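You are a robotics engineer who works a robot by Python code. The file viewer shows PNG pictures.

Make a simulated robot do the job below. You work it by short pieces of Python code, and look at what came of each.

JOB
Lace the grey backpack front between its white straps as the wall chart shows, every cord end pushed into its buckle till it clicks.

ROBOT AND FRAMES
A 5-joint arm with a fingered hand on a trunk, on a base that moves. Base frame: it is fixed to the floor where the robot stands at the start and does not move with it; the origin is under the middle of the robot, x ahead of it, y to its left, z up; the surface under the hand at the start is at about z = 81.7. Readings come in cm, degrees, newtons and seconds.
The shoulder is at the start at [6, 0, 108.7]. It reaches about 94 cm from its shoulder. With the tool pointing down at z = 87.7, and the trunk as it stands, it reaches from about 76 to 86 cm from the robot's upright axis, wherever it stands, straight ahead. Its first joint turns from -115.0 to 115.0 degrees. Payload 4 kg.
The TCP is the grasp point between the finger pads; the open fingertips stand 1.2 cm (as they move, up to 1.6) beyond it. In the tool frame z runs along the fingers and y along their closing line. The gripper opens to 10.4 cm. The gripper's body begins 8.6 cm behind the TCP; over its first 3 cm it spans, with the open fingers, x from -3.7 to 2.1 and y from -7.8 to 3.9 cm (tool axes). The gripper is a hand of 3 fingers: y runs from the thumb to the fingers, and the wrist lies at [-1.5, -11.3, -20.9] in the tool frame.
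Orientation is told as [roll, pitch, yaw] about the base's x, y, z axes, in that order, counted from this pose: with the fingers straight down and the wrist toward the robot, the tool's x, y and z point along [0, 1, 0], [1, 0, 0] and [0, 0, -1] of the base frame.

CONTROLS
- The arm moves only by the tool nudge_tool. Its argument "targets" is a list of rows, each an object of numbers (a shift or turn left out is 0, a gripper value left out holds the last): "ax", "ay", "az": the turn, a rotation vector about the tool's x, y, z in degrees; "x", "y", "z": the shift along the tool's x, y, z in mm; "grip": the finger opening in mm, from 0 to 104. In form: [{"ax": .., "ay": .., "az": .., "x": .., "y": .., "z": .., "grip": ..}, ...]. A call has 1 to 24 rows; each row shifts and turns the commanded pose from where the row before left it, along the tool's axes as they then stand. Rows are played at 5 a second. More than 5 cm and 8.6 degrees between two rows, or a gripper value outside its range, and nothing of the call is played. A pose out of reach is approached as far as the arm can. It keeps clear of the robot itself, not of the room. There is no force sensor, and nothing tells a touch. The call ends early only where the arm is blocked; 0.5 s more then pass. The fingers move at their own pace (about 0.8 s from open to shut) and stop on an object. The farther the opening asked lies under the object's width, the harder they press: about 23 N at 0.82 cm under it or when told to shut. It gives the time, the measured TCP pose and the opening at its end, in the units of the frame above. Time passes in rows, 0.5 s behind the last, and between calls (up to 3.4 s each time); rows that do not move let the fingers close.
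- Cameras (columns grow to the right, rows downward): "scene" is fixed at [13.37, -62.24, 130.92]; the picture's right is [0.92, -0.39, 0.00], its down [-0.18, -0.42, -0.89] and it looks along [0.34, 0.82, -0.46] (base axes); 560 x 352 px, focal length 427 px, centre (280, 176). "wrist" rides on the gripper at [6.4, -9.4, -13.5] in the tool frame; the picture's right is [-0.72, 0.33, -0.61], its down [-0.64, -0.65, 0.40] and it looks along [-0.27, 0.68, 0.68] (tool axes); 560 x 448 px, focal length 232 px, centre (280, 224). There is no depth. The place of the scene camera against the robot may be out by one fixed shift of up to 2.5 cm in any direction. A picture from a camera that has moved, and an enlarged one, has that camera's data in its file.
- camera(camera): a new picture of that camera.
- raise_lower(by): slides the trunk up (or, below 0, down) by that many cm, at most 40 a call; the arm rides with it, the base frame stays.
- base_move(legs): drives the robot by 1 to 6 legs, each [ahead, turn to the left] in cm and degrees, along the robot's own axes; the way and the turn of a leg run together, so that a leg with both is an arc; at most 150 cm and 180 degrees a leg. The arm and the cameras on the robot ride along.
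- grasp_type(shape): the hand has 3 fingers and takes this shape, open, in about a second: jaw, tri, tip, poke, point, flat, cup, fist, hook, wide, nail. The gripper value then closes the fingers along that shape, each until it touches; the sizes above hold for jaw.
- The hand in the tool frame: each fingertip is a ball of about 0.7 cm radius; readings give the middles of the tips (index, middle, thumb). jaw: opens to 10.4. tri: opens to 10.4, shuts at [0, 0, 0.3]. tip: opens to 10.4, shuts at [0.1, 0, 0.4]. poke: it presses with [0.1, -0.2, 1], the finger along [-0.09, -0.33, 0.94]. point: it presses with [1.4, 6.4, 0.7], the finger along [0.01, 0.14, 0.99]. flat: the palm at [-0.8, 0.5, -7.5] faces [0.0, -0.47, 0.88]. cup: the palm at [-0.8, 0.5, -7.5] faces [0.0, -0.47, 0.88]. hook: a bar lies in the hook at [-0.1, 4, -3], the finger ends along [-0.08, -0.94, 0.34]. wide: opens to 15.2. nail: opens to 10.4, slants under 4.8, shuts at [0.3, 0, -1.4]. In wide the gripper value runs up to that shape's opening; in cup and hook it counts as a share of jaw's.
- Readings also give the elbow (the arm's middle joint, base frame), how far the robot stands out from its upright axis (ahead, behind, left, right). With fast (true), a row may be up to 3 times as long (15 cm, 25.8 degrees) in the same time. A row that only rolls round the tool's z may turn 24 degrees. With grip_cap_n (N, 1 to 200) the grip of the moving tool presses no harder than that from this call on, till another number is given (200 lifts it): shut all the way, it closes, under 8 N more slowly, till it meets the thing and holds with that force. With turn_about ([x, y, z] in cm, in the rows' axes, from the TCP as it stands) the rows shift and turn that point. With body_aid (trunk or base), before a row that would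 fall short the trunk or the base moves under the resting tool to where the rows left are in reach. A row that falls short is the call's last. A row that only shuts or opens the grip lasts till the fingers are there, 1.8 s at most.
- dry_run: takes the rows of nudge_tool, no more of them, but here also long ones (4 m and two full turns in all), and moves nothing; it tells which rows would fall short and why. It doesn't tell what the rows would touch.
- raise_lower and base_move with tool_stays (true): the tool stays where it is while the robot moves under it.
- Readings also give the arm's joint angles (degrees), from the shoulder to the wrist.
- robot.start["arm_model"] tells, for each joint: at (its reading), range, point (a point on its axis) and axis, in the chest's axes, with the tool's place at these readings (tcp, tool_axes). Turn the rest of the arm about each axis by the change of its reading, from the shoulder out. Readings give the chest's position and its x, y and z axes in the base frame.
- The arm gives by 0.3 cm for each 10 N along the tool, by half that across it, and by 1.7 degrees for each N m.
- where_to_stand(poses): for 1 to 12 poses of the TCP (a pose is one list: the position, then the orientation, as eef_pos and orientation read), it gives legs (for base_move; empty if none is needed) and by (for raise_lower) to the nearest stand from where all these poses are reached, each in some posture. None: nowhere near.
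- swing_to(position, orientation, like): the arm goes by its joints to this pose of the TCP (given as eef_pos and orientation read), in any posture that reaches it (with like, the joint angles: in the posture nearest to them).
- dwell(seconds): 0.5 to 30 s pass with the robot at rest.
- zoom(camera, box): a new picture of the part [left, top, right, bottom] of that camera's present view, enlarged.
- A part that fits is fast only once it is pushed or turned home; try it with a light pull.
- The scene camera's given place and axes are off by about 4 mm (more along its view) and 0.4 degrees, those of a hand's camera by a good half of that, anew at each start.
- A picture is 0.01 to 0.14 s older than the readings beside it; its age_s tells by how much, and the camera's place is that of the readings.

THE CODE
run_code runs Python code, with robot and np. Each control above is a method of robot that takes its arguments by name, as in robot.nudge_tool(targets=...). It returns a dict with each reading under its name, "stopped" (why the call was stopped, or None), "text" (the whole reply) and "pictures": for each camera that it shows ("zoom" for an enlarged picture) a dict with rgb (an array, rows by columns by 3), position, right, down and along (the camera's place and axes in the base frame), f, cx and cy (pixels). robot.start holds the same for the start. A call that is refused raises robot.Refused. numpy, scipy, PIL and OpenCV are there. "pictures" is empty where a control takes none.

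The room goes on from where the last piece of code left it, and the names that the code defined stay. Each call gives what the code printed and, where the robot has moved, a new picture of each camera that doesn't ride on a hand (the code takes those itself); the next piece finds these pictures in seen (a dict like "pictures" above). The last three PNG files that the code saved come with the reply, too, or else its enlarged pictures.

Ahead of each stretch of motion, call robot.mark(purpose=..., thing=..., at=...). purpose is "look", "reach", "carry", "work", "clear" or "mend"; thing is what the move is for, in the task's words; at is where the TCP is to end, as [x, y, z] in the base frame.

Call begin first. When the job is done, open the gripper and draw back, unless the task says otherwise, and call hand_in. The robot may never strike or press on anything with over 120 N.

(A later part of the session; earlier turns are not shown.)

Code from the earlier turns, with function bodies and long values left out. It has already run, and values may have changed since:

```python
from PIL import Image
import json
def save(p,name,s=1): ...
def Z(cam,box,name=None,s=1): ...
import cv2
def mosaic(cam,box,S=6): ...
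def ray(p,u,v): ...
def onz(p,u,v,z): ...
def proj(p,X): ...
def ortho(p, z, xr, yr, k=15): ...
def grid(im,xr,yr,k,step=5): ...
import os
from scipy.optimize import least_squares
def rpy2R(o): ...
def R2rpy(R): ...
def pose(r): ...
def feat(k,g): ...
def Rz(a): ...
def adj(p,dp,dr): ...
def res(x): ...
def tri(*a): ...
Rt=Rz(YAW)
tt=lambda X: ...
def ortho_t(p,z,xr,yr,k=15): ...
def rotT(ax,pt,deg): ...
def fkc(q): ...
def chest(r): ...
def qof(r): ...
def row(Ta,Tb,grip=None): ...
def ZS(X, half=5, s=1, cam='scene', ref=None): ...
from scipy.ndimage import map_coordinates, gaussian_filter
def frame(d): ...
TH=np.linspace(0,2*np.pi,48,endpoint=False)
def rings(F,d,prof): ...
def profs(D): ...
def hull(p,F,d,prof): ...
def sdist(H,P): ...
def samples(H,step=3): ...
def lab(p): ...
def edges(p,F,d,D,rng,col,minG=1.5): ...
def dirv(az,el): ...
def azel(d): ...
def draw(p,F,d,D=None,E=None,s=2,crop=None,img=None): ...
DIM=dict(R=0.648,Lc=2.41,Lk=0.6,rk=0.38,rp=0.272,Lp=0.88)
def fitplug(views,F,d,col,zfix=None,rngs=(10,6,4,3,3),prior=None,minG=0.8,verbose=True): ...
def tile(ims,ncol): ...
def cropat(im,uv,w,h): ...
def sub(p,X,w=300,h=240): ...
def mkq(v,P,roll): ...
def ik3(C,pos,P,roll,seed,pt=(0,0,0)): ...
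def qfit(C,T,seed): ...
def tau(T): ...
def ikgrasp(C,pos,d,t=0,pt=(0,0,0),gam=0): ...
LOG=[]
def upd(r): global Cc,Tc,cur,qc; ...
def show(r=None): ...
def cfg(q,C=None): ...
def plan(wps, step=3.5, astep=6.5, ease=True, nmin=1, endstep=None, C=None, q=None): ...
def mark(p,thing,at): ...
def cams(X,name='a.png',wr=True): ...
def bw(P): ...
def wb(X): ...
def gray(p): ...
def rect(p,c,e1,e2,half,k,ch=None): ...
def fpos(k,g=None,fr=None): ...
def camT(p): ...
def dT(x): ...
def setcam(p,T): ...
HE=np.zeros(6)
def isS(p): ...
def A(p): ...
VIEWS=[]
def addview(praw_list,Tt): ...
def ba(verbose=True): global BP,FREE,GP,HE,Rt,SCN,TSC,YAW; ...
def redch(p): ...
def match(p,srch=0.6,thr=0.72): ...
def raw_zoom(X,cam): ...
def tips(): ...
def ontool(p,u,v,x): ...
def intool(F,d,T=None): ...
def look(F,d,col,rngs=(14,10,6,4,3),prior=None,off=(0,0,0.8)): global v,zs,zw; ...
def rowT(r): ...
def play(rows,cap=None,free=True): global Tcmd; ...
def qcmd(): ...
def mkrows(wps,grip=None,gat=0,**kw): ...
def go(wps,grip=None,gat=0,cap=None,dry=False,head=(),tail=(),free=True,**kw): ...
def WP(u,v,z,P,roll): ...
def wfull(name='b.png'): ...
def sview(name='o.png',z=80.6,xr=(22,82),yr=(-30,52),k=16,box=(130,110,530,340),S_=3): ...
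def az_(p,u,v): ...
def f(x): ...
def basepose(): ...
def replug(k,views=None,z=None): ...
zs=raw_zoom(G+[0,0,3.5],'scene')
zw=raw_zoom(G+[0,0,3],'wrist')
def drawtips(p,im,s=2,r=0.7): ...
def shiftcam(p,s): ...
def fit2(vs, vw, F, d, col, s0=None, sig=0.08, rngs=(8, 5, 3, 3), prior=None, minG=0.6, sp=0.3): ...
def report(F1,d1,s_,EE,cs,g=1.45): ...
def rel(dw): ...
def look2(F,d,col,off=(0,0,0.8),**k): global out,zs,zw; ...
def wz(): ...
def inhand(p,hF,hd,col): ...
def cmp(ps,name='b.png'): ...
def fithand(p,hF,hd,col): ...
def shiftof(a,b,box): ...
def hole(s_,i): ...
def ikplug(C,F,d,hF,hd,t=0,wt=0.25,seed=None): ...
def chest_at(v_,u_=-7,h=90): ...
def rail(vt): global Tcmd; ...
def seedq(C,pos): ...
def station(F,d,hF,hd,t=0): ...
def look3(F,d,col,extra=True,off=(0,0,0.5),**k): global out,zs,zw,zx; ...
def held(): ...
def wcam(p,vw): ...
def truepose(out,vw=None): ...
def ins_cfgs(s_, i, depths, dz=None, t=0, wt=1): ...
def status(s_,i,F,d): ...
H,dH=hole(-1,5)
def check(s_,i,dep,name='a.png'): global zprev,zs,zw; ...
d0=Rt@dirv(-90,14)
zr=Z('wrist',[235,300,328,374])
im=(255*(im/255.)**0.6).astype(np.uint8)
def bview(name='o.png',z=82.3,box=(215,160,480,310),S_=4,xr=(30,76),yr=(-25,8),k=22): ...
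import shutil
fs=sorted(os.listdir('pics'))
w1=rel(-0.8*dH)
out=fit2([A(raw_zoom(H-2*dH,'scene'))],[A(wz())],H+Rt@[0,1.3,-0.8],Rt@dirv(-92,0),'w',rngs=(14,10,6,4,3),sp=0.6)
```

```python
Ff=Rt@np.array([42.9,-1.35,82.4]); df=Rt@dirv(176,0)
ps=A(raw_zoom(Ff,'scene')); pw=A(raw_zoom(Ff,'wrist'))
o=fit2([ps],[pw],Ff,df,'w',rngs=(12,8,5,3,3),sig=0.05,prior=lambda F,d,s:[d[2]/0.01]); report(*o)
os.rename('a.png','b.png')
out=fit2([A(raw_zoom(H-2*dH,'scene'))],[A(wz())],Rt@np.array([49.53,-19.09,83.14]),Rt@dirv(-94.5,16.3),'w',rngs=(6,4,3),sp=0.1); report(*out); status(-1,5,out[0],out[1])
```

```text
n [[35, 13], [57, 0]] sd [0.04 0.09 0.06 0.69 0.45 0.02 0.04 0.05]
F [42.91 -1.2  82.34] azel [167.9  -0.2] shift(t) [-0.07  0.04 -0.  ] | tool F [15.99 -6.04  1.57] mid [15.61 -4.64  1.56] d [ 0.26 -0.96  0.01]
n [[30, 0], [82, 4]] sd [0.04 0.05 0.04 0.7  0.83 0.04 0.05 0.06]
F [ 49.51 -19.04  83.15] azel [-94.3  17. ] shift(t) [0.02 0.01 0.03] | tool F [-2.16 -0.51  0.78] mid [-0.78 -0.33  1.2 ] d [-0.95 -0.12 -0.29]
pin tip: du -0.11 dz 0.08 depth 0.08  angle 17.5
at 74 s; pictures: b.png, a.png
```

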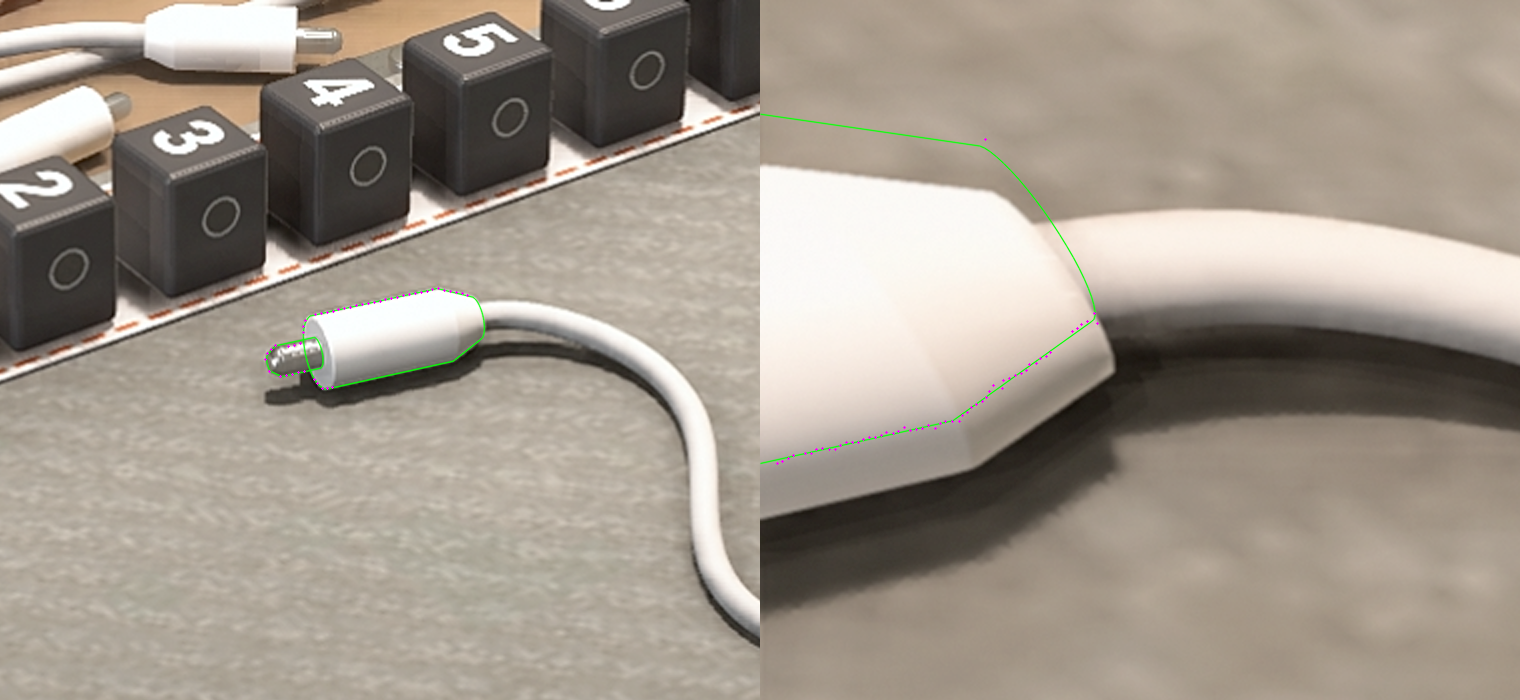

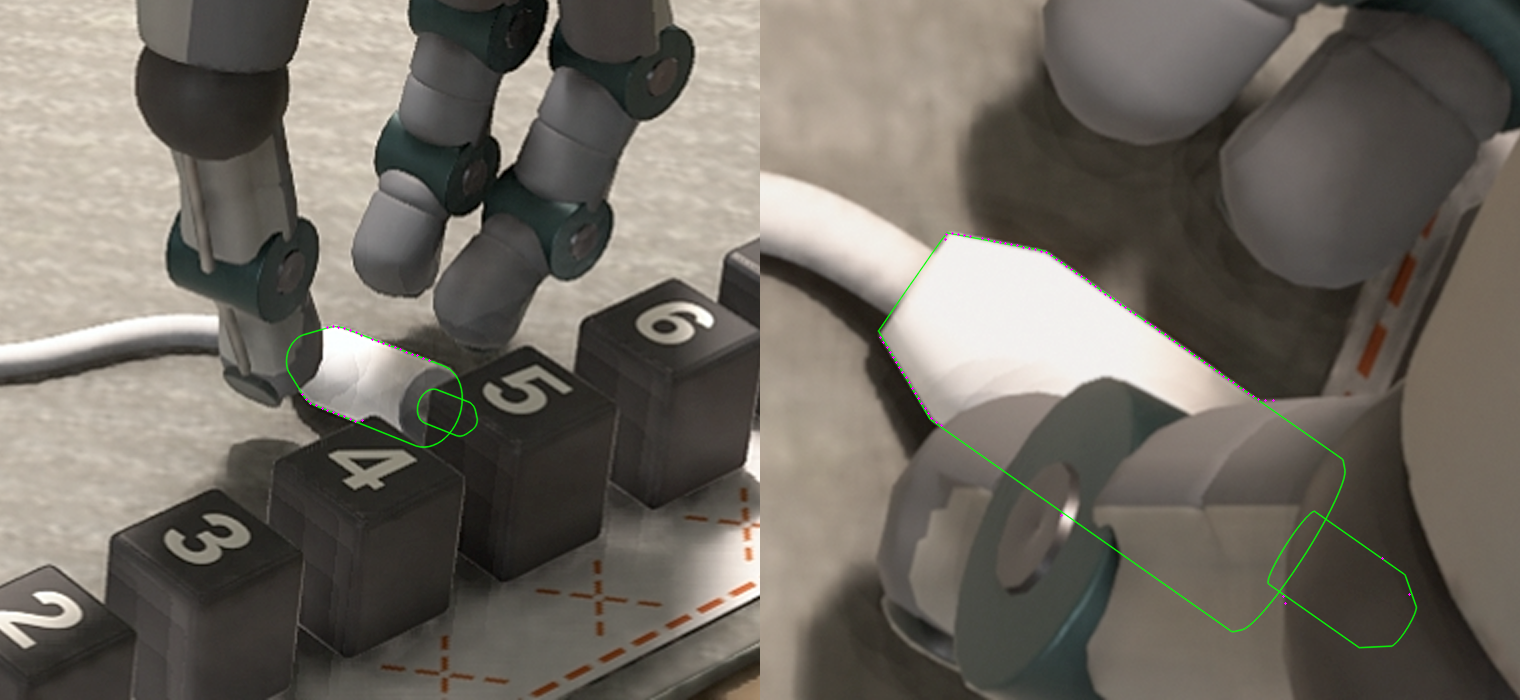

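```python
g1=rel(Tc[:3,:3]@np.array([-0.38,-0.22,0.72]))
mark('mend','white cord, right end',g1)
r=go([g1],nmin=2,step=1,tail=[dict(grip=0)],cap=3,free=False)
zprev=wz()
r=go([rel(np.array([0,0,0.62]))],step=0.3,free=False)
out=fit2([A(raw_zoom(H-2*dH,'scene'))],[A(wz())],Rt@np.array([49.55,-19.05,83.3]),Rt@dirv(-92,4),'w',rngs=(10,6,4,3),sp=0.2); hF1,hd1,Tt1=report(*out); status(-1,5,out[0],out[1])
cmp([zprev,wz()])
```

```text
t 75.5 tcp(t) [ 49.51 -17.07  83.01] rpy [0.1, 0.1, 14.5] gap 1.08 q [ 87.4  39.2 110.2  -6.3   0.1] stop None
  rows 3 meas-cmd(t) [-0.05  0.06 -0.09] rot [0.16 0.12 0.11] tips [0.61, 1.15, 0.31] [-0.01, -1.33, 0.31]
t 76.4 tcp(t) [ 49.58 -17.09  83.67] rpy [0.1, 0.0, 14.5] gap 1.0 q [ 87.5  38.5 110.2  -5.7   0.1] stop None
  rows 4 meas-cmd(t) [ 0.02  0.05 -0.05] rot [0.06 0.12 0.11] tips [0.61, 1.15, 0.31] [-0.01, -1.33, 0.31]
n [[21, 3], [86, 1]] sd [0.06 0.06 0.06 1.09 1.44 0.05 0.07 0.06]
F [ 49.52 -18.96  83.28] azel [-91.7   7.7] shift(t) [ 0.05 -0.02  0.04] | tool F [-1.85 -0.19  0.43] mid [-0.42 -0.08  0.62] d [-0.99 -0.07 -0.14]
pin tip: du -0.06 dz 0.07 depth 0.03  angle 7.9
at 76 s; pictures: scene, a.png, b.png
```

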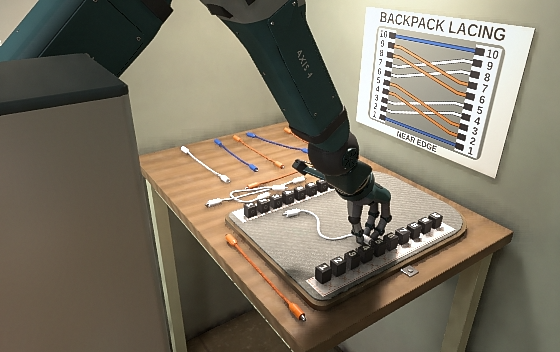

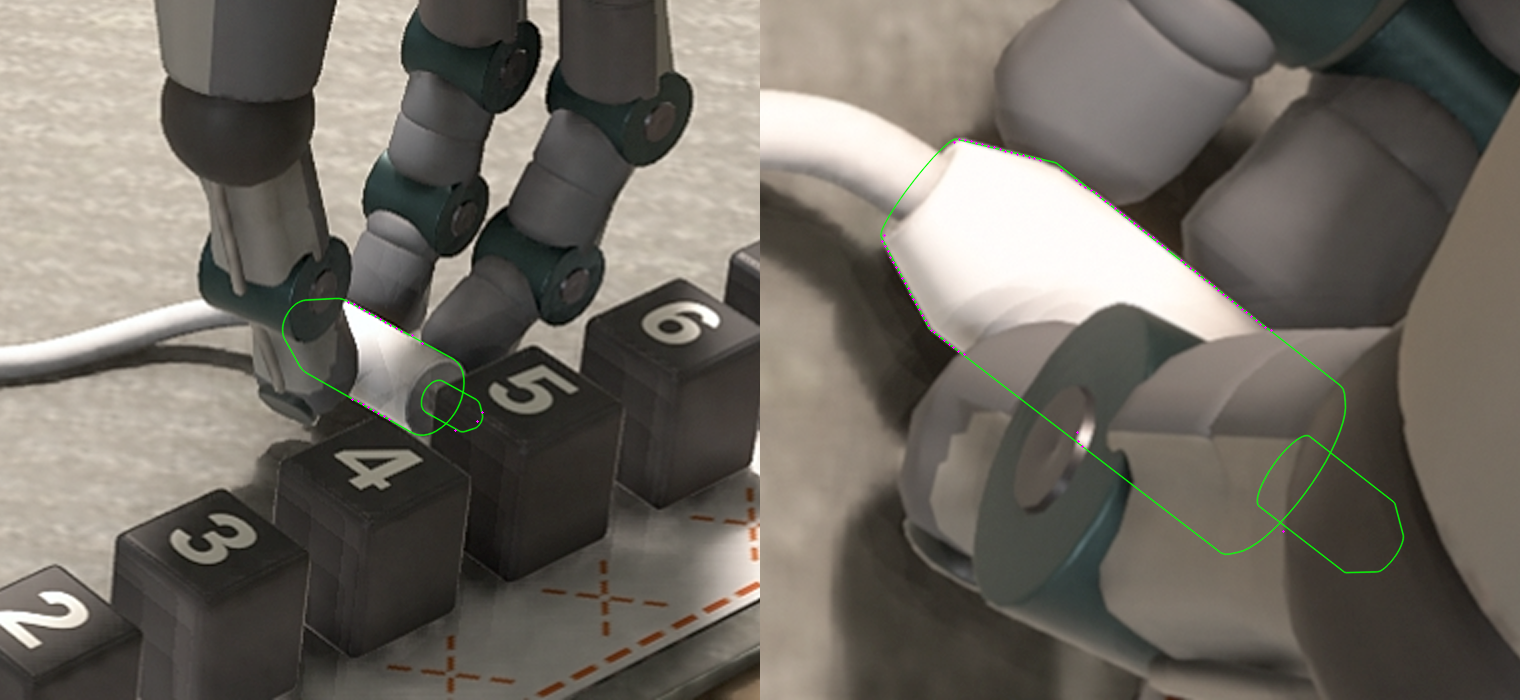

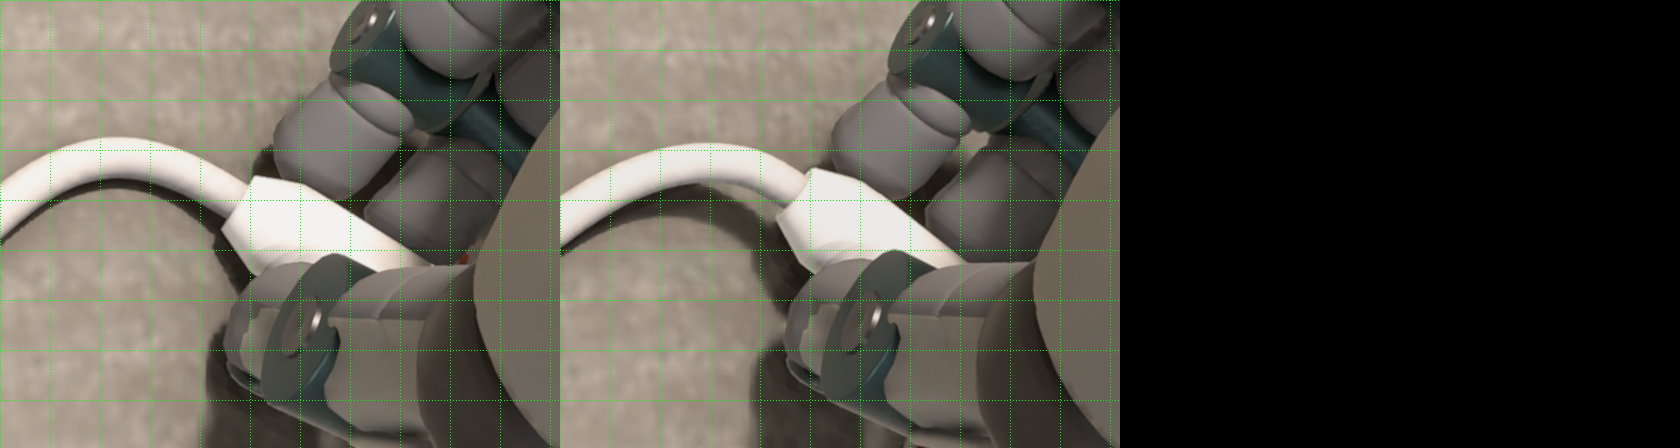

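```python
def occluded(p,P,T=None,tips_=None,mar=0.08):
    o=np.array(p['position']); P=np.atleast_2d(P); occ=np.zeros(len(P),bool)
    ob=wb(o); Pb=wb(P); D=Pb-ob
    for s_ in (1,-1):
        for i in range(1,11):
            c=np.array([(i-5.5)*3.2,s_*12.0,1.315]); h=np.array([1.1+mar,1.0+0.03,1.315+mar])
            t1=(c-h-ob)/D; t2=(c+h-ob)/D; tn=np.minimum(t1,t2).max(1); tf=np.maximum(t1,t2).min(1)
            occ|=(tn<tf)&(tn<1)&(tf>0)
    if T is not None:
        caps=[]
        for k,t in enumerate(tips_):
            t=np.array(t,float)+[0,0,0.1]; sg=-1 if k==2 else 1
            k1=t+([0,-0.8,-2.0] if k==2 else [0,0.85,-1.55]); k2=k1+([0,-1.3,-3.2] if k==2 else [0,0.9,-2.3])
            caps+=[(t,k1,0.76),(k1-[0.35,0,0],k1+[0.35,0,0],0.88),(k1,k2,0.85)]
        Ti=np.linalg.inv(T); ot=Ti[:3,:3]@o+Ti[:3,3]; Pt=P@Ti[:3,:3].T+Ti[:3,3]; L=np.linalg.norm(Pt-ot,axis=1); U=(Pt-ot)/L[:,None]
        for a,b,r_ in caps:
            for f_ in np.linspace(0,1,7):
                c=a+(b-a)*f_-ot; tc=U@c; h2=r_**2-(c@c-tc**2)
                occ|=(h2>0)&(tc-np.sqrt(np.maximum(h2,0))<L+0.05)
    return occ
def model_pts(o,F,d,par):
    # par rows: (kind, a, b); returns 3D points and tangents
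    d,e1,e2=frame(d); D=DIM; P=np.zeros((len(par),3)); Tn=np.zeros((len(par),3))
    segs=[(0,D['R'],-D['Lc'],D['R']),(-D['Lc'],D['R'],-D['Lc']-D['Lk'],D['rk']),(0,D['rp'],D['Lp']-0.17,D['rp']),(D['Lp']-0.17,D['rp'],D['Lp'],D['rp']*0.55)]
    circ=[(-0.01,D['R']-0.015),(-D['Lc']-D['Lk'],D['rk']),(D['Lp'],D['rp']*0.55)]
    w=o-F; wa=w@d; wx,wy=w@e1,w@e2; rho=np.hypot(wx,wy); ph=np.arctan2(wy,wx)
    for k,(s0,r0,s1,r1) in enumerate(segs):
        m=par[:,0]==k
        if not m.any(): continue
        sl=(r1-r0)/(s1-s0); c=np.clip((r0+sl*(wa-s0))/rho,-1,1); th=ph+par[m,2]*np.arccos(c)
        rad=np.outer(np.cos(th),e1)+np.outer(np.sin(th),e2); f_=par[m,1]
        P[m]=F+np.outer(s0+(s1-s0)*f_,d)+(r0+(r1-r0)*f_)[:,None]*rad; Tn[m]=(d+sl*rad)
    for k,(s0,r0) in enumerate(circ):
        m=par[:,0]==k+4
        if not m.any(): continue
        th=ph+par[m,1]; P[m]=F+s0*d+r0*(np.outer(np.cos(th),e1)+np.outer(np.sin(th),e2)); Tn[m]=-np.outer(np.sin(th),e1)+np.outer(np.cos(th),e2)
    return P,Tn
def inside(P,F,d,eps=0.03):
    D=DIM; w=P-F; s=w@d; r_=np.linalg.norm(w-s[...,None]*d,axis=-1)
    R=np.interp(s,[-6.0,-D['Lc']-D['Lk']-1e-3,-D['Lc']-D['Lk'],-D['Lc'],0,1e-3,D['Lp']-0.17,D['Lp'],D['Lp']+1e-3],[0.0,0.0,D['rk'],D['R'],D['R'],D['rp'],D['rp'],0.15,0],left=0,right=0)
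    return r_<R-eps
PAR=np.array([(k,f_,sg) for k,n in enumerate((22,6,7,2)) for f_ in (np.arange(n)+0.5)/n for sg in (1,-1)]+[(4,a,0) for a in np.linspace(0,2*np.pi,36,endpoint=False)]+[(5,a,0) for a in np.linspace(0,2*np.pi,20,endpoint=False)]+[(6,a,0) for a in np.linspace(0,2*np.pi,8,endpoint=False)],float)
def edges2(p,F,d,rng,col,T,tips_,minG=0.7):
    o=np.array(p['position']); P,Tn=model_pts(o,F,d,PAR); U=(o-P)/np.linalg.norm(o-P,axis=1)[:,None]
    ts=np.linspace(0.08,4.2,70); vis=~inside(P[:,None]+ts[None,:,None]*U[:,None],F,d).any(1)&~occluded(p,P,T,tips_)
    uv=proj(p,P); t2=proj(p,P+0.01*Tn)-uv; t2/=np.linalg.norm(t2,axis=1)[:,None]; N=np.stack([t2[:,1],-t2[:,0]],1)
    h,w=p['rgb'].shape[:2]; vis&=(uv[:,0]>rng+3)&(uv[:,0]<w-rng-3)&(uv[:,1]>rng+3)&(uv[:,1]<h-rng-3)
    Hb=hull(p,F,d,profs(DIM)[0]); sd0=sdist(Hb,uv); flip=sdist(Hb,uv+N)<sd0; N[flip]*=-1
    body=np.isin(PAR[:,0],(0,1,4,5)); sil=body&(sd0>-1.5*p['f']/np.linalg.norm(o-F)/35)
    Hc=hull(p,F,d,[(-DIM['Lc']-DIM['Lk'],0.28),(-DIM['Lc']-DIM['Lk']-1.0,0.4)])
    vis&=~((PAR[:,0]==5)&(~sil|(sdist(Hc,uv)<1)))
    idx=np.where(vis)[0]
    if len(idx)==0: return idx,np.zeros((0,2)),np.zeros((0,2)),uv[vis]
    L=lab(p); ts=np.arange(-rng-3,rng+3.01,0.5); Q=uv[idx,None]+ts[None,:,None]*N[idx,None]-0.5
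    V=np.stack([map_coordinates(L[...,i],[Q[...,1],Q[...,0]],order=1,mode='nearest') for i in range(3)],-1); dV=np.gradient(V,axis=1)*2
    G=np.linalg.norm(dV*[0.6,1,1],axis=-1); sl=sil[idx]
    if col=='o': G[sl]=-(dV[sl,:,1]*0.8+dV[sl,:,2]*0.6)
    if col=='b': G[sl]=dV[sl,:,2]
    Gw=G*np.exp(-0.5*(ts/(rng*0.8))**2); Gw[:,:6]=-1; Gw[:,-6:]=-1
    j=Gw.argmax(1); i=np.arange(len(idx)); g0,g1,g2=G[i,j-1],G[i,j],G[i,j+1]
    off=np.clip(0.5*(g0-g2)/(g0-2*g1+g2-1e-9),-1,1)*0.5; ok=(g1>minG)&(g1>=g0-0.05)&(g1>=g2-0.05)
    E=uv[idx]+N[idx]*(ts[j]+off)[:,None]
    return idx[ok],E[ok],N[idx][ok],uv[vis]
def fit3(vs,vw,F,d,col,T=None,sig=0.07,rngs=(7,5,3,2.5,2.5),prior=None,sp=0.3,sa=12,quiet=False):
    for p in vs+vw: lab(p)
    x=np.r_[F,azel(d),0,0,0]; x0=x.copy(); tp=cur['fingertips']
    cam=lambda x: vs+[shiftcam(p,x[5:8]) for p in vw]
    ks=[np.clip(p['f']/np.linalg.norm(p['position']-F)/35,0.8,2.5) for p in vs+vw]
    for rng in rngs:
        EE=[edges2(p,x[:3],dirv(*x[3:5]),rng*(k if rng>3 else np.sqrt(k)),col,T,tp) for p,k in zip(cam(x),ks)]
        def f(x):
            o=[]; d=dirv(*x[3:5])
            for p,(idx,E,N,_),k in zip(cam(x),EE,ks):
                if len(idx)==0: continue
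                P,_=model_pts(np.array(p['position']),x[:3],d,PAR[idx]); r_=((proj(p,P)-E)*N).sum(1); c=rng/4*np.sqrt(k)
                o+=list(np.sign(r_)*c*np.sqrt(np.log1p((r_/c)**2))/(0.7*np.sqrt(k)))
            ex=list((x[:5]-x0[:5])/[sp,sp,sp,sa,sa])+list(x[5:8]/sig)
            if prior is not None: ex+=list(prior(x[:3],d,x[5:8]))
            return np.r_[o,ex]
        s=least_squares(f,x,x_scale=[.1,.1,.1,2,2,.1,.1,.1]); x=s.x
    sd=np.sqrt(np.diag(np.linalg.inv(s.jac.T@s.jac)))
    score=sum(len(E[0]) for E in EE)-s.cost*2
    if not quiet: print('n',[(len(E[0]),len(E[3])) for E in EE],'rms %.2f'%np.sqrt(np.mean(s.fun**2)),'sd',sd)
    return dict(F=x[:3],d=dirv(*x[3:5]),s=x[5:8],EE=EE,cams=cam(x),score=score,sd=sd)
def rep3(o,T=None,name='a.png',g=1.45):
    T=(Tc if T is None else T).copy(); T[:3,3]+=o['s']; F,d=o['F'],o['d']; hF,hd=intool(F,d,T)
    print('F',tt(F),'azel',np.round(azel(tt(d)),1),'shift(t)',tt(o['s']),'| tool F',hF,'mid',hF-g*hd,'d',np.round(hd*100,1))
    ims=[]
    for p,(idx,E,N,uv) in zip(o['cams'],o['EE']):
        s_=int(np.clip(round(130/(p['f']/np.linalg.norm(p['position']-F))),1,5))
        im=cv2.resize(p['rgb'],None,fx=s_,fy=s_,interpolation=cv2.INTER_CUBIC); im=(255*(im/255.)**0.75).astype(np.uint8)
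        for u in uv: cv2.circle(im,(int(u[0]*s_),int(u[1]*s_)),2,(0,255,0),1)
        for u in E: cv2.circle(im,(int(u[0]*s_),int(u[1]*s_)),1,(255,0,255),-1)
        ims.append(cropat(im,proj(p,F-1.2*d)*s_,min(700,im.shape[1]),min(620,im.shape[0])))
    Image.fromarray(tile(ims,2)).save(name); return hF,hd,T
def locate(ps):
    # true tool pose from wrist pictures of the fixed features
    obs={}
    for p in ps:
        for o in match(A(p)):
            if o[0] not in obs or o[2]<obs[o[0]][2]: obs[o[0]]=o
    obs=list(obs.values()); Tt_=Tc.copy(); Tr=camT(ps[0]); vw=dict(T=Tr,Tt=Tt_,obs=obs,dv=np.zeros(6))
    if obs:
        P=bw(np.array([fpos(o[0]) for o in obs])); m=np.array([o[1] for o in obs]); sg=np.array([o[2] for o in obs])[:,None]
        def f(dv):
            T=Tt_@dT(dv)@np.linalg.inv(Tt_)@Tr@dT(HE); L=(P-T[:3,3])@T[:3,:3]; e=((L[:,:2]/L[:,2:]-m)/sg).ravel()
            return np.r_[np.sign(e)*2*np.sqrt(np.log1p((e/2)**2)),dv/[.08,.08,.08,.13,.13,.13]]
        s=least_squares(f,np.zeros(6),x_scale=0.1); vw['dv']=s.x; vw['sd']=np.sqrt(np.diag(np.linalg.inv(s.jac.T@s.jac)))
        print('located by',len(obs),'dv',s.x,'sd',vw['sd'][:3],'rms %.2f'%np.sqrt(np.mean(s.fun**2)))
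    else: vw['sd']=np.full(6,0.08); print('no features')
    return vw
zs=raw_zoom(H-2*dH,'scene'); zw=wz(); zx=Z('wrist',[0,0,200,160]); zr=Z('wrist',[190,298,377,448])
vw=locate([zx,zr]); VIEWS.append(vw); Tv=vw['Tt']@dT(vw['dv'])
o=fit3([A(zs)],[wcam(zw,vw)],out[0],out[1],'w',T=Tv,sig=0.015); hF,hd,Tt=rep3(o,Tv); status(-1,5,o['F'],o['d'])
```

```text
located by 13 dv [ 0.05  0.06 -0.08  0.1   0.05  0.1 ] sd [0.01 0.01 0.02] rms 0.64
n [(32, 40), (21, 23)] rms 0.49 sd [0.02 0.02 0.02 0.71 0.97 0.01 0.01 0.01]
F [ 49.64 -18.92  83.17] azel [-90.6   6.5] shift(t) [-0. -0. -0.] | tool F [-1.89 -0.07  0.57] mid [-0.45  0.    0.74] d [-99.2  -5.4 -11.6]
pin tip: du 0.07 dz -0.06 depth -0.00  angle 6.5
at 76 s; pictures: a.png
```

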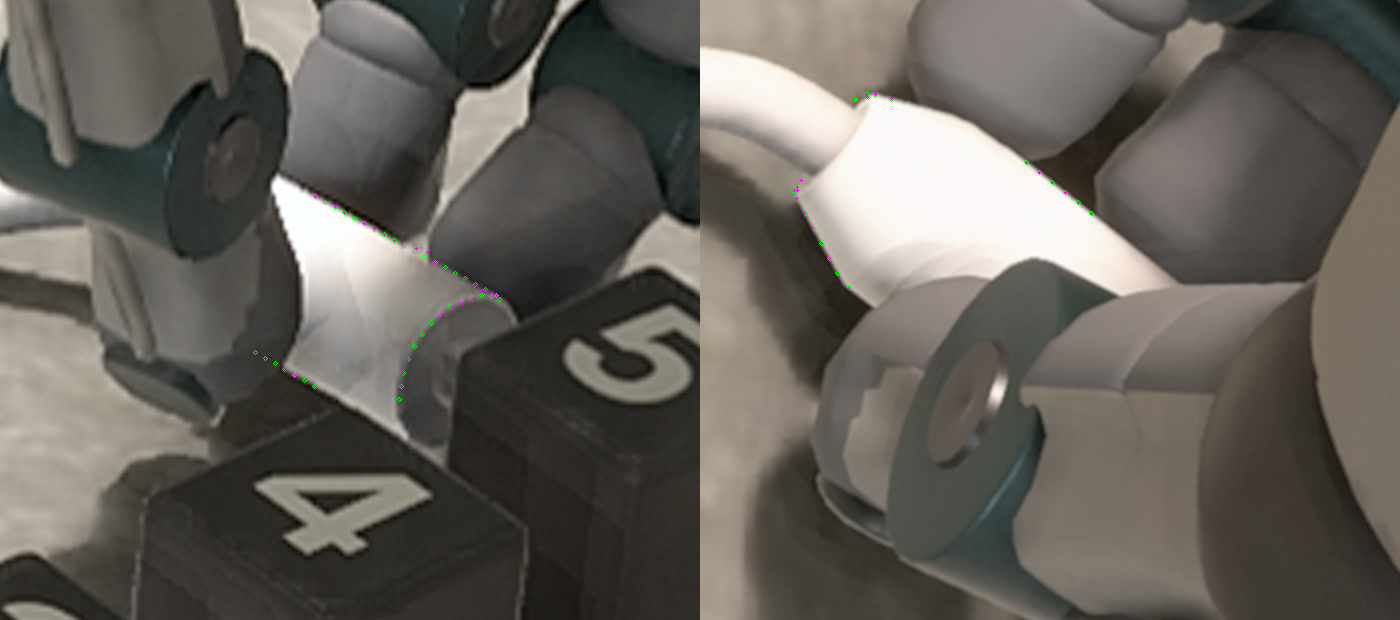

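```python
zprev=wz()
w1=rel(dH*1.05+[0,0,0.05])
mark('work','white cord into right buckle 5',w1)
r=go([w1],step=0.3,ease=False,head=[dict(grip=0)],cap=20,free=False)
check(-1,5,0.88)
```

```text
t 77.9 tcp(t) [ 49.67 -17.71  83.93] rpy [0.2, -0.2, 13.6] gap 0.52 q [ 88.2  38.2 110.5  -5.8   0.3] stop None
  rows 5 meas-cmd(t) [0.11 0.47 0.16] rot [-0.14  0.23 -0.05] tips [0.58, 0.89, 0.35] [0.33, -0.87, 0.21]
in-hand shifts [(-15, -9, 0.27), (-15, -9, 0.6), (15, -3, 0.05)]
at 78 s; pictures: scene, a.png
```

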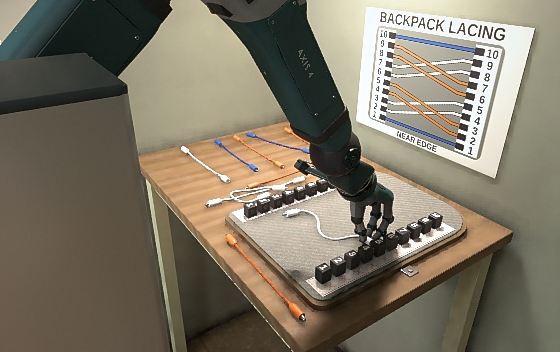

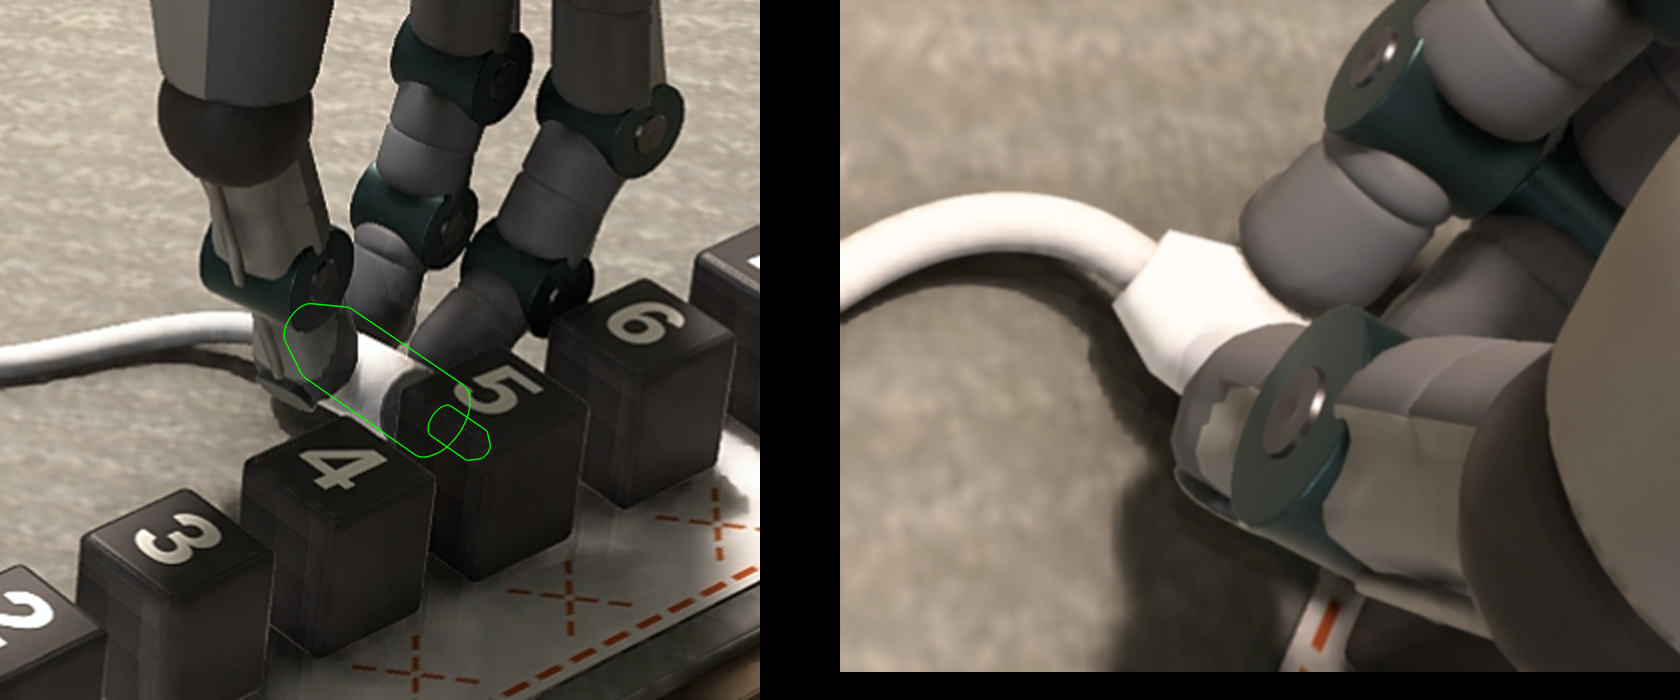

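```python
zx=Z('wrist',[0,0,200,160]); zr=Z('wrist',[190,298,377,448])
vw=locate([zx,zr]); VIEWS.append(vw); Tv=vw['Tt']@dT(vw['dv'])
o=fit3([A(zs)],[wcam(zw,vw)],Rt@np.array([49.6,-19.1,83.15]),Rt@dirv(-92,14),'w',T=None,sig=0.015,rngs=(9,7,5,3,2.5,2.5)); hF,hd,Tt=rep3(o,Tv); status(-1,5,o['F'],o['d'])
zq=Z('wrist',[235,300,328,374]); p=wcam(zq,vw); im=cv2.resize(zq['rgb'],None,fx=2,fy=2,interpolation=cv2.INTER_CUBIC); im=(255*(im/255.)**0.6).astype(np.uint8)
H4,_=hole(-1,4)
for r_ in (0.272,0.4):
    P=H4+r_*(np.outer(np.cos(TH),Rt[:,0])+np.outer(np.sin(TH),[0,0,1])); cv2.polylines(im,[np.round((proj(p,P)*2-0.5)*8).astype(np.int32)],True,(0,255,0),1,cv2.LINE_AA,3)
Image.fromarray(im).save('b.png')
```

```text
located by 14 dv [ 0.05 -0.04 -0.07  0.1  -0.06 -0.04] sd [0.01 0.01 0.02] rms 0.65
n [(37, 53), (34, 97)] rms 0.63 sd [0.01 0.01 0.01 0.36 0.49 0.01 0.01 0.01]
F [ 49.64 -19.14  83.17] azel [-93.4  11.2] shift(t) [-0.01  0.   -0.01] | tool F [-1.49 -0.02  0.82] mid [-0.07  0.1   1.1 ] d [-97.7  -8.7 -19.7]
pin tip: du 0.03 dz 0.01 depth 0.20  angle 11.7
at 78 s; pictures: a.png, b.png
```

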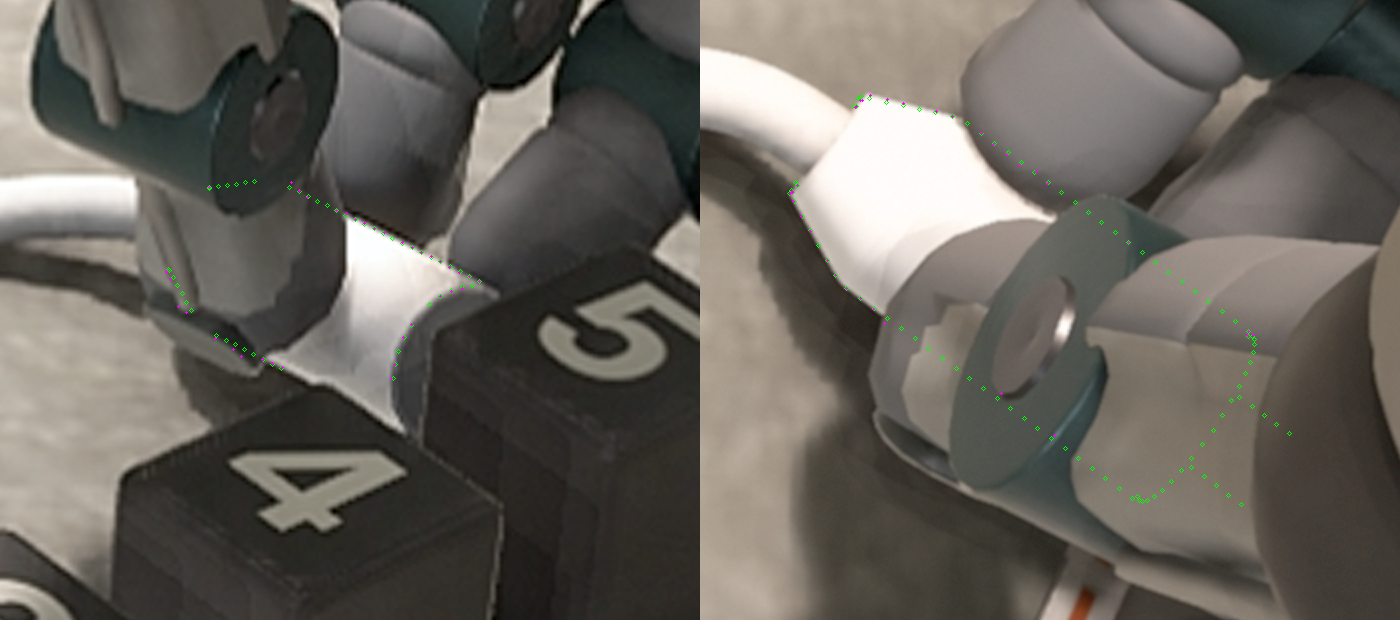

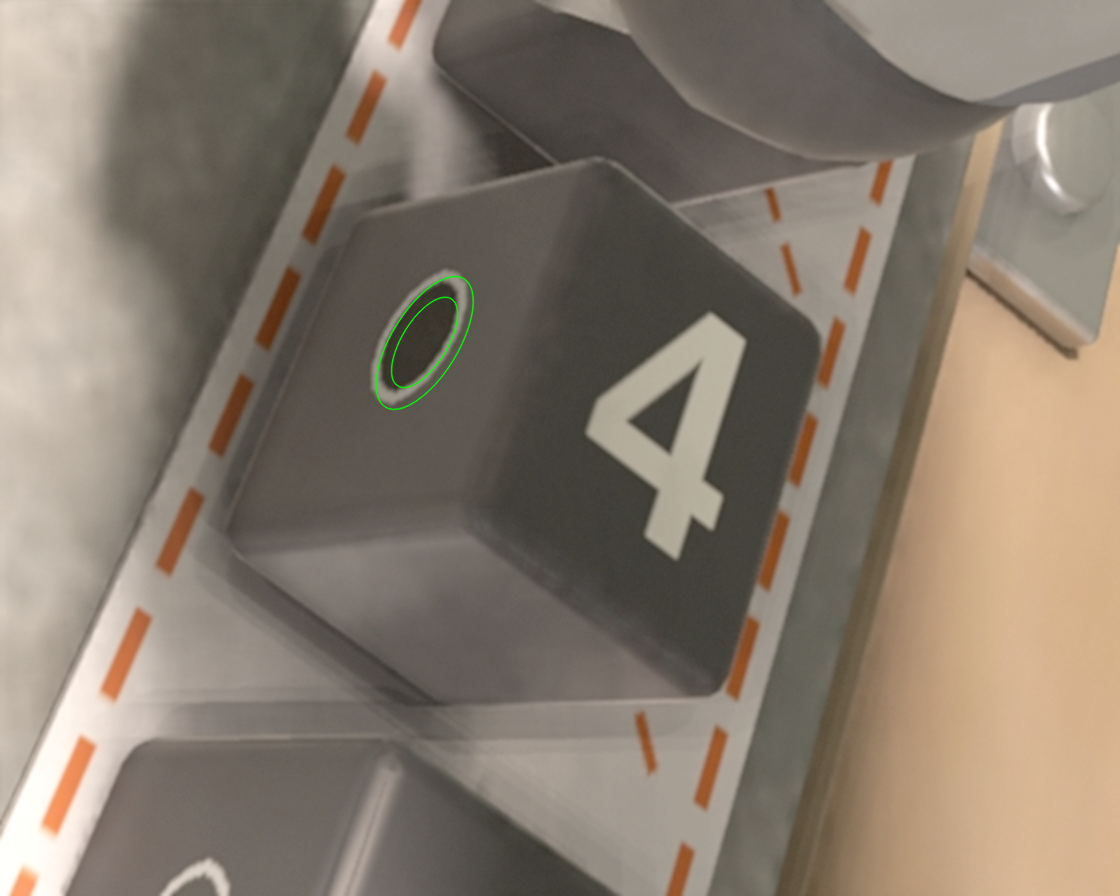

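```python
zk=raw_zoom(H+Rt@[1.5,0.5,1],'scene')
im=cv2.resize(zk['rgb'],None,fx=4,fy=4,interpolation=cv2.INTER_CUBIC); im=(255*(im/255.)**0.5).astype(np.uint8)
c=proj(A(zk),H+Rt@[1.2,1,1.5])*4; l1,t1=int(c[0]-450),int(c[1]-500); Image.fromarray(im[t1:t1+900,l1:l1+900]).save('a.png')
fs=sorted(os.listdir('pics'))
def loadp(f_):
    j=json.load(open('pics/'+f_)); j['rgb']=np.array(Image.open('pics/'+f_.replace('.json','.png')).convert('RGB'))
    for k in ('position','right','down','along'): j[k]=np.array(j[k])
    return j
print([(f_,json.load(open('pics/'+f_))['position'][2]) for f_ in fs if f_.endswith('.json') and 142<int(f_[:3])<153])
pg=[loadp(f_) for f_ in fs if f_.endswith('zoom.json') and 146<=int(f_[:3])<153]; pg=[p for p in pg if isS(p)][0]
Tg=pose([l for l in LOG if l['time_s']==52.5][0])
im=cv2.resize(pg['rgb'],None,fx=4,fy=4,interpolation=cv2.INTER_CUBIC); im=(255*(im/255.)**0.5).astype(np.uint8)
c=proj(A(pg),Tg[:3,3]+[0,0,1.5])*4; l2,t2=int(c[0]-450),int(c[1]-450); Image.fromarray(im[t2:t2+900,l2:l2+900]).save('b.png'); print(l1,t1,l2,t2)
```

```text
[('146_zoom.json', 130.92), ('147_zoom.json', 96.18), ('148_scene.json', 130.92), ('151_zoom.json', 95.0), ('152_zoom.json', 130.92)]
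605 145 636 204
at 78 s; pictures: a.png, b.png
```

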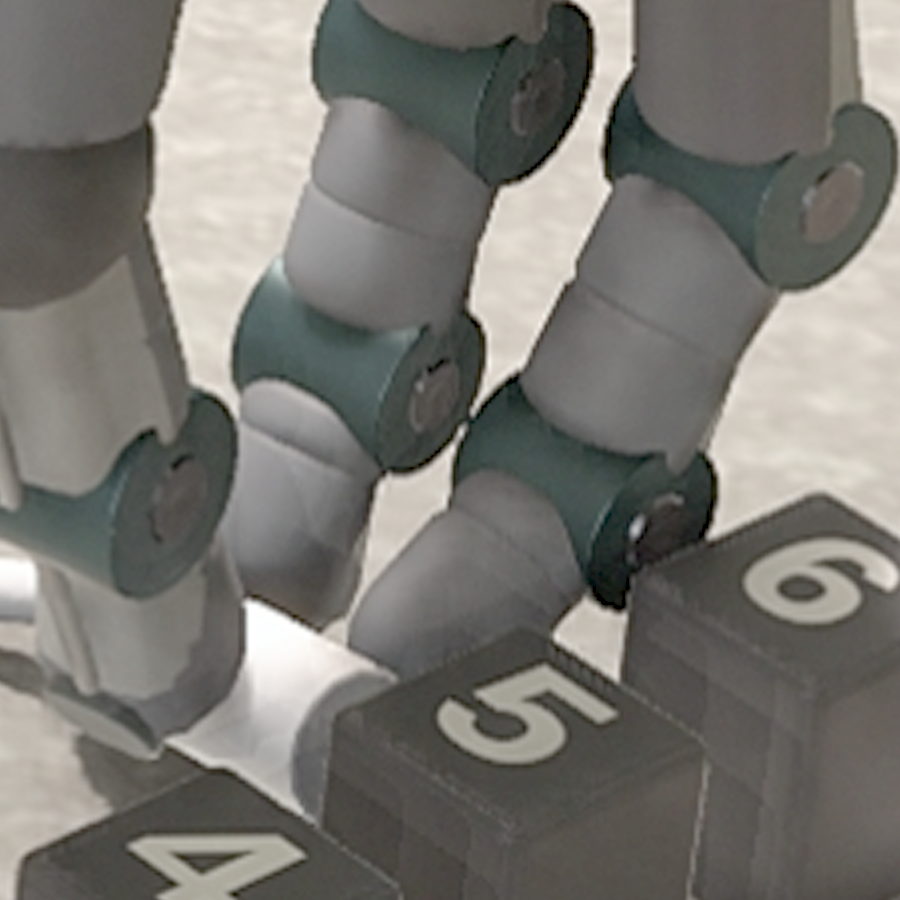

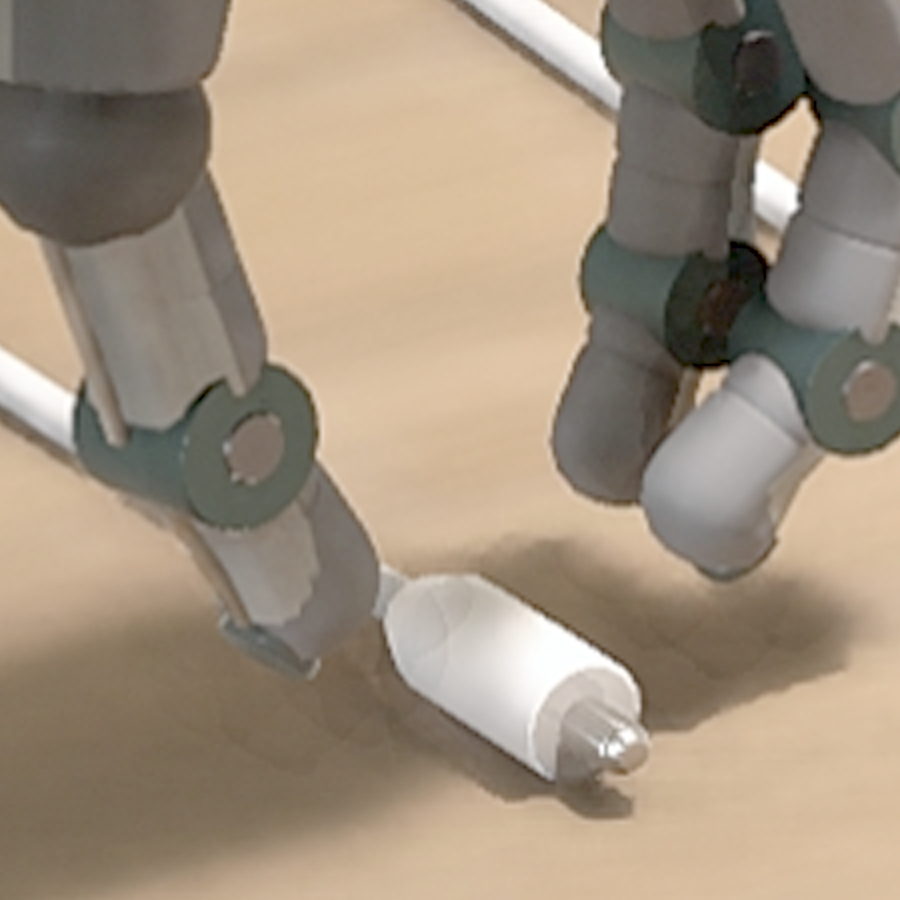

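```python
w1=rel(-dH*1.3)
mark('mend','white cord, right end',w1)
rows=mkrows([w1],step=0.6,ease=False); rows[0]['grip']=21
r=play(rows,cap=3)
def full(F,d,col,T=True,boxes=([0,0,200,160],[190,298,377,448]),off=(0,0,0.3),**k):
    global zs,zw,vw,o,Tv
    zw=raw_zoom(F-1.5*d,'wrist'); zs=raw_zoom(F-1.2*d+off,'scene')
    vw=locate([Z('wrist',b) for b in boxes]); Tv=vw['Tt']@dT(vw['dv'])
    if len(vw['obs'])>5: VIEWS.append(vw)
    o=fit3([A(zs)],[wcam(zw,vw)],F,d,col,T=Tv if T else None,sig=max(0.015,vw['sd'][:3].max()),**k); return rep3(o,Tv)
hF,hd,Tt=full(Rt@np.array([49.6,-18.95,83.05]),Rt@dirv(-93,16),'w',rngs=(9,7,5,3,2.5,2.5)); status(-1,5,o['F'],o['d'])
```

```text
t 79.1 tcp(t) [ 49.57 -16.89  83.74] rpy [0.0, -0.2, 14.7] gap 2.19 q [ 87.2  38.3 110.5  -6.1   0.2] stop None
  rows 3 meas-cmd(t) [ 0.01 -0.02 -0.03] rot [-0.14  0.08  0.13] tips [0.57, 1.78, 0.42] [-0.02, -1.94, 0.35]
located by 13 dv [ 0.06 -0.03 -0.01  0.06 -0.03  0.02] sd [0.01 0.01 0.02] rms 0.60
n [(44, 54), (34, 67)] rms 0.55 sd [0.01 0.02 0.02 0.33 0.31 0.01 0.02 0.01]
F [ 49.83 -18.92  82.96] azel [-92.7   9. ] shift(t) [ 0.04 -0.01  0.03] | tool F [-2.09  0.15  0.82] mid [-0.66  0.29  1.05] d [-98.3  -9.5 -15.5]
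pin tip: du 0.23 dz -0.23 depth -0.01  angle 9.4
at 79 s; pictures: scene, a.png
```

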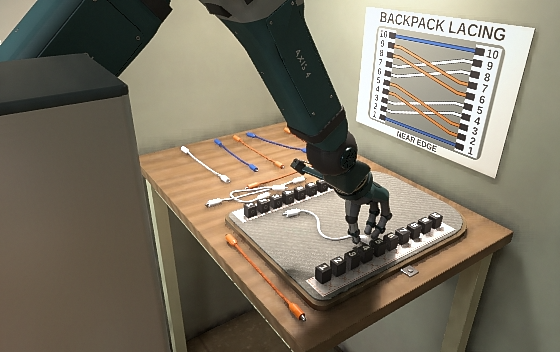

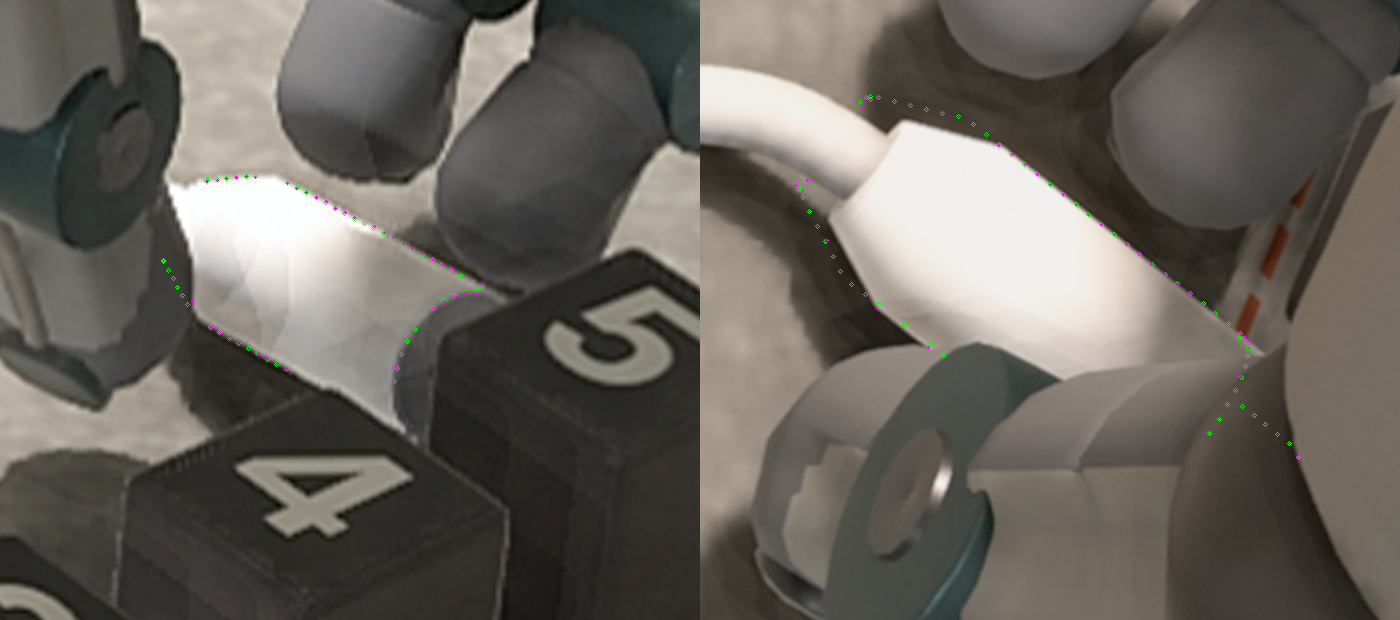

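```python
def fitms(vs,vw_,F,d,col,n=6,jit=0.15,**k):
    rs=np.random.RandomState(0); best=None
    for i in range(n):
        F0=F+(rs.randn(3)*jit if i else 0)+(d*(0.25 if i%2 else -0.25) if i else 0); d0=d+(rs.randn(3)*0.04 if i else 0)
        o=fit3(vs,vw_,F0,d0/np.linalg.norm(d0),col,quiet=True,**k)
        o['q']=sum(len(E[0]) for E in o['EE'])-0.5*sum(len(E[3])-len(E[0]) for E in o['EE'])*0.5-(sum(len(E[0]) for E in o['EE'])-o['score'])
        if best is None or o['q']>best['q']: best=o
    print('n',[(len(E[0]),len(E[3])) for E in best['EE']],'q %.0f'%best['q'],'sd',best['sd']); return best
o=fitms([A(zs)],[wcam(zw,vw)],Rt@np.array([49.64,-19.14,83.17]),Rt@dirv(-93,11),'w',T=Tv,sig=0.015); hF,hd,Tt=rep3(o,Tv); status(-1,5,o['F'],o['d'])
```

```text
n [(42, 54), (42, 58)] q 62 sd [0.01 0.01 0.01 0.32 0.32 0.01 0.01 0.01]
F [ 49.63 -19.11  83.16] azel [-92.9   9.3] shift(t) [-0.   -0.   -0.01] | tool F [-2.27 -0.01  0.58] mid [-0.85  0.13  0.82] d [-98.2  -9.8 -16.1]
pin tip: du 0.03 dz -0.03 depth 0.17  angle 9.7
at 79 s; pictures: a.png
```

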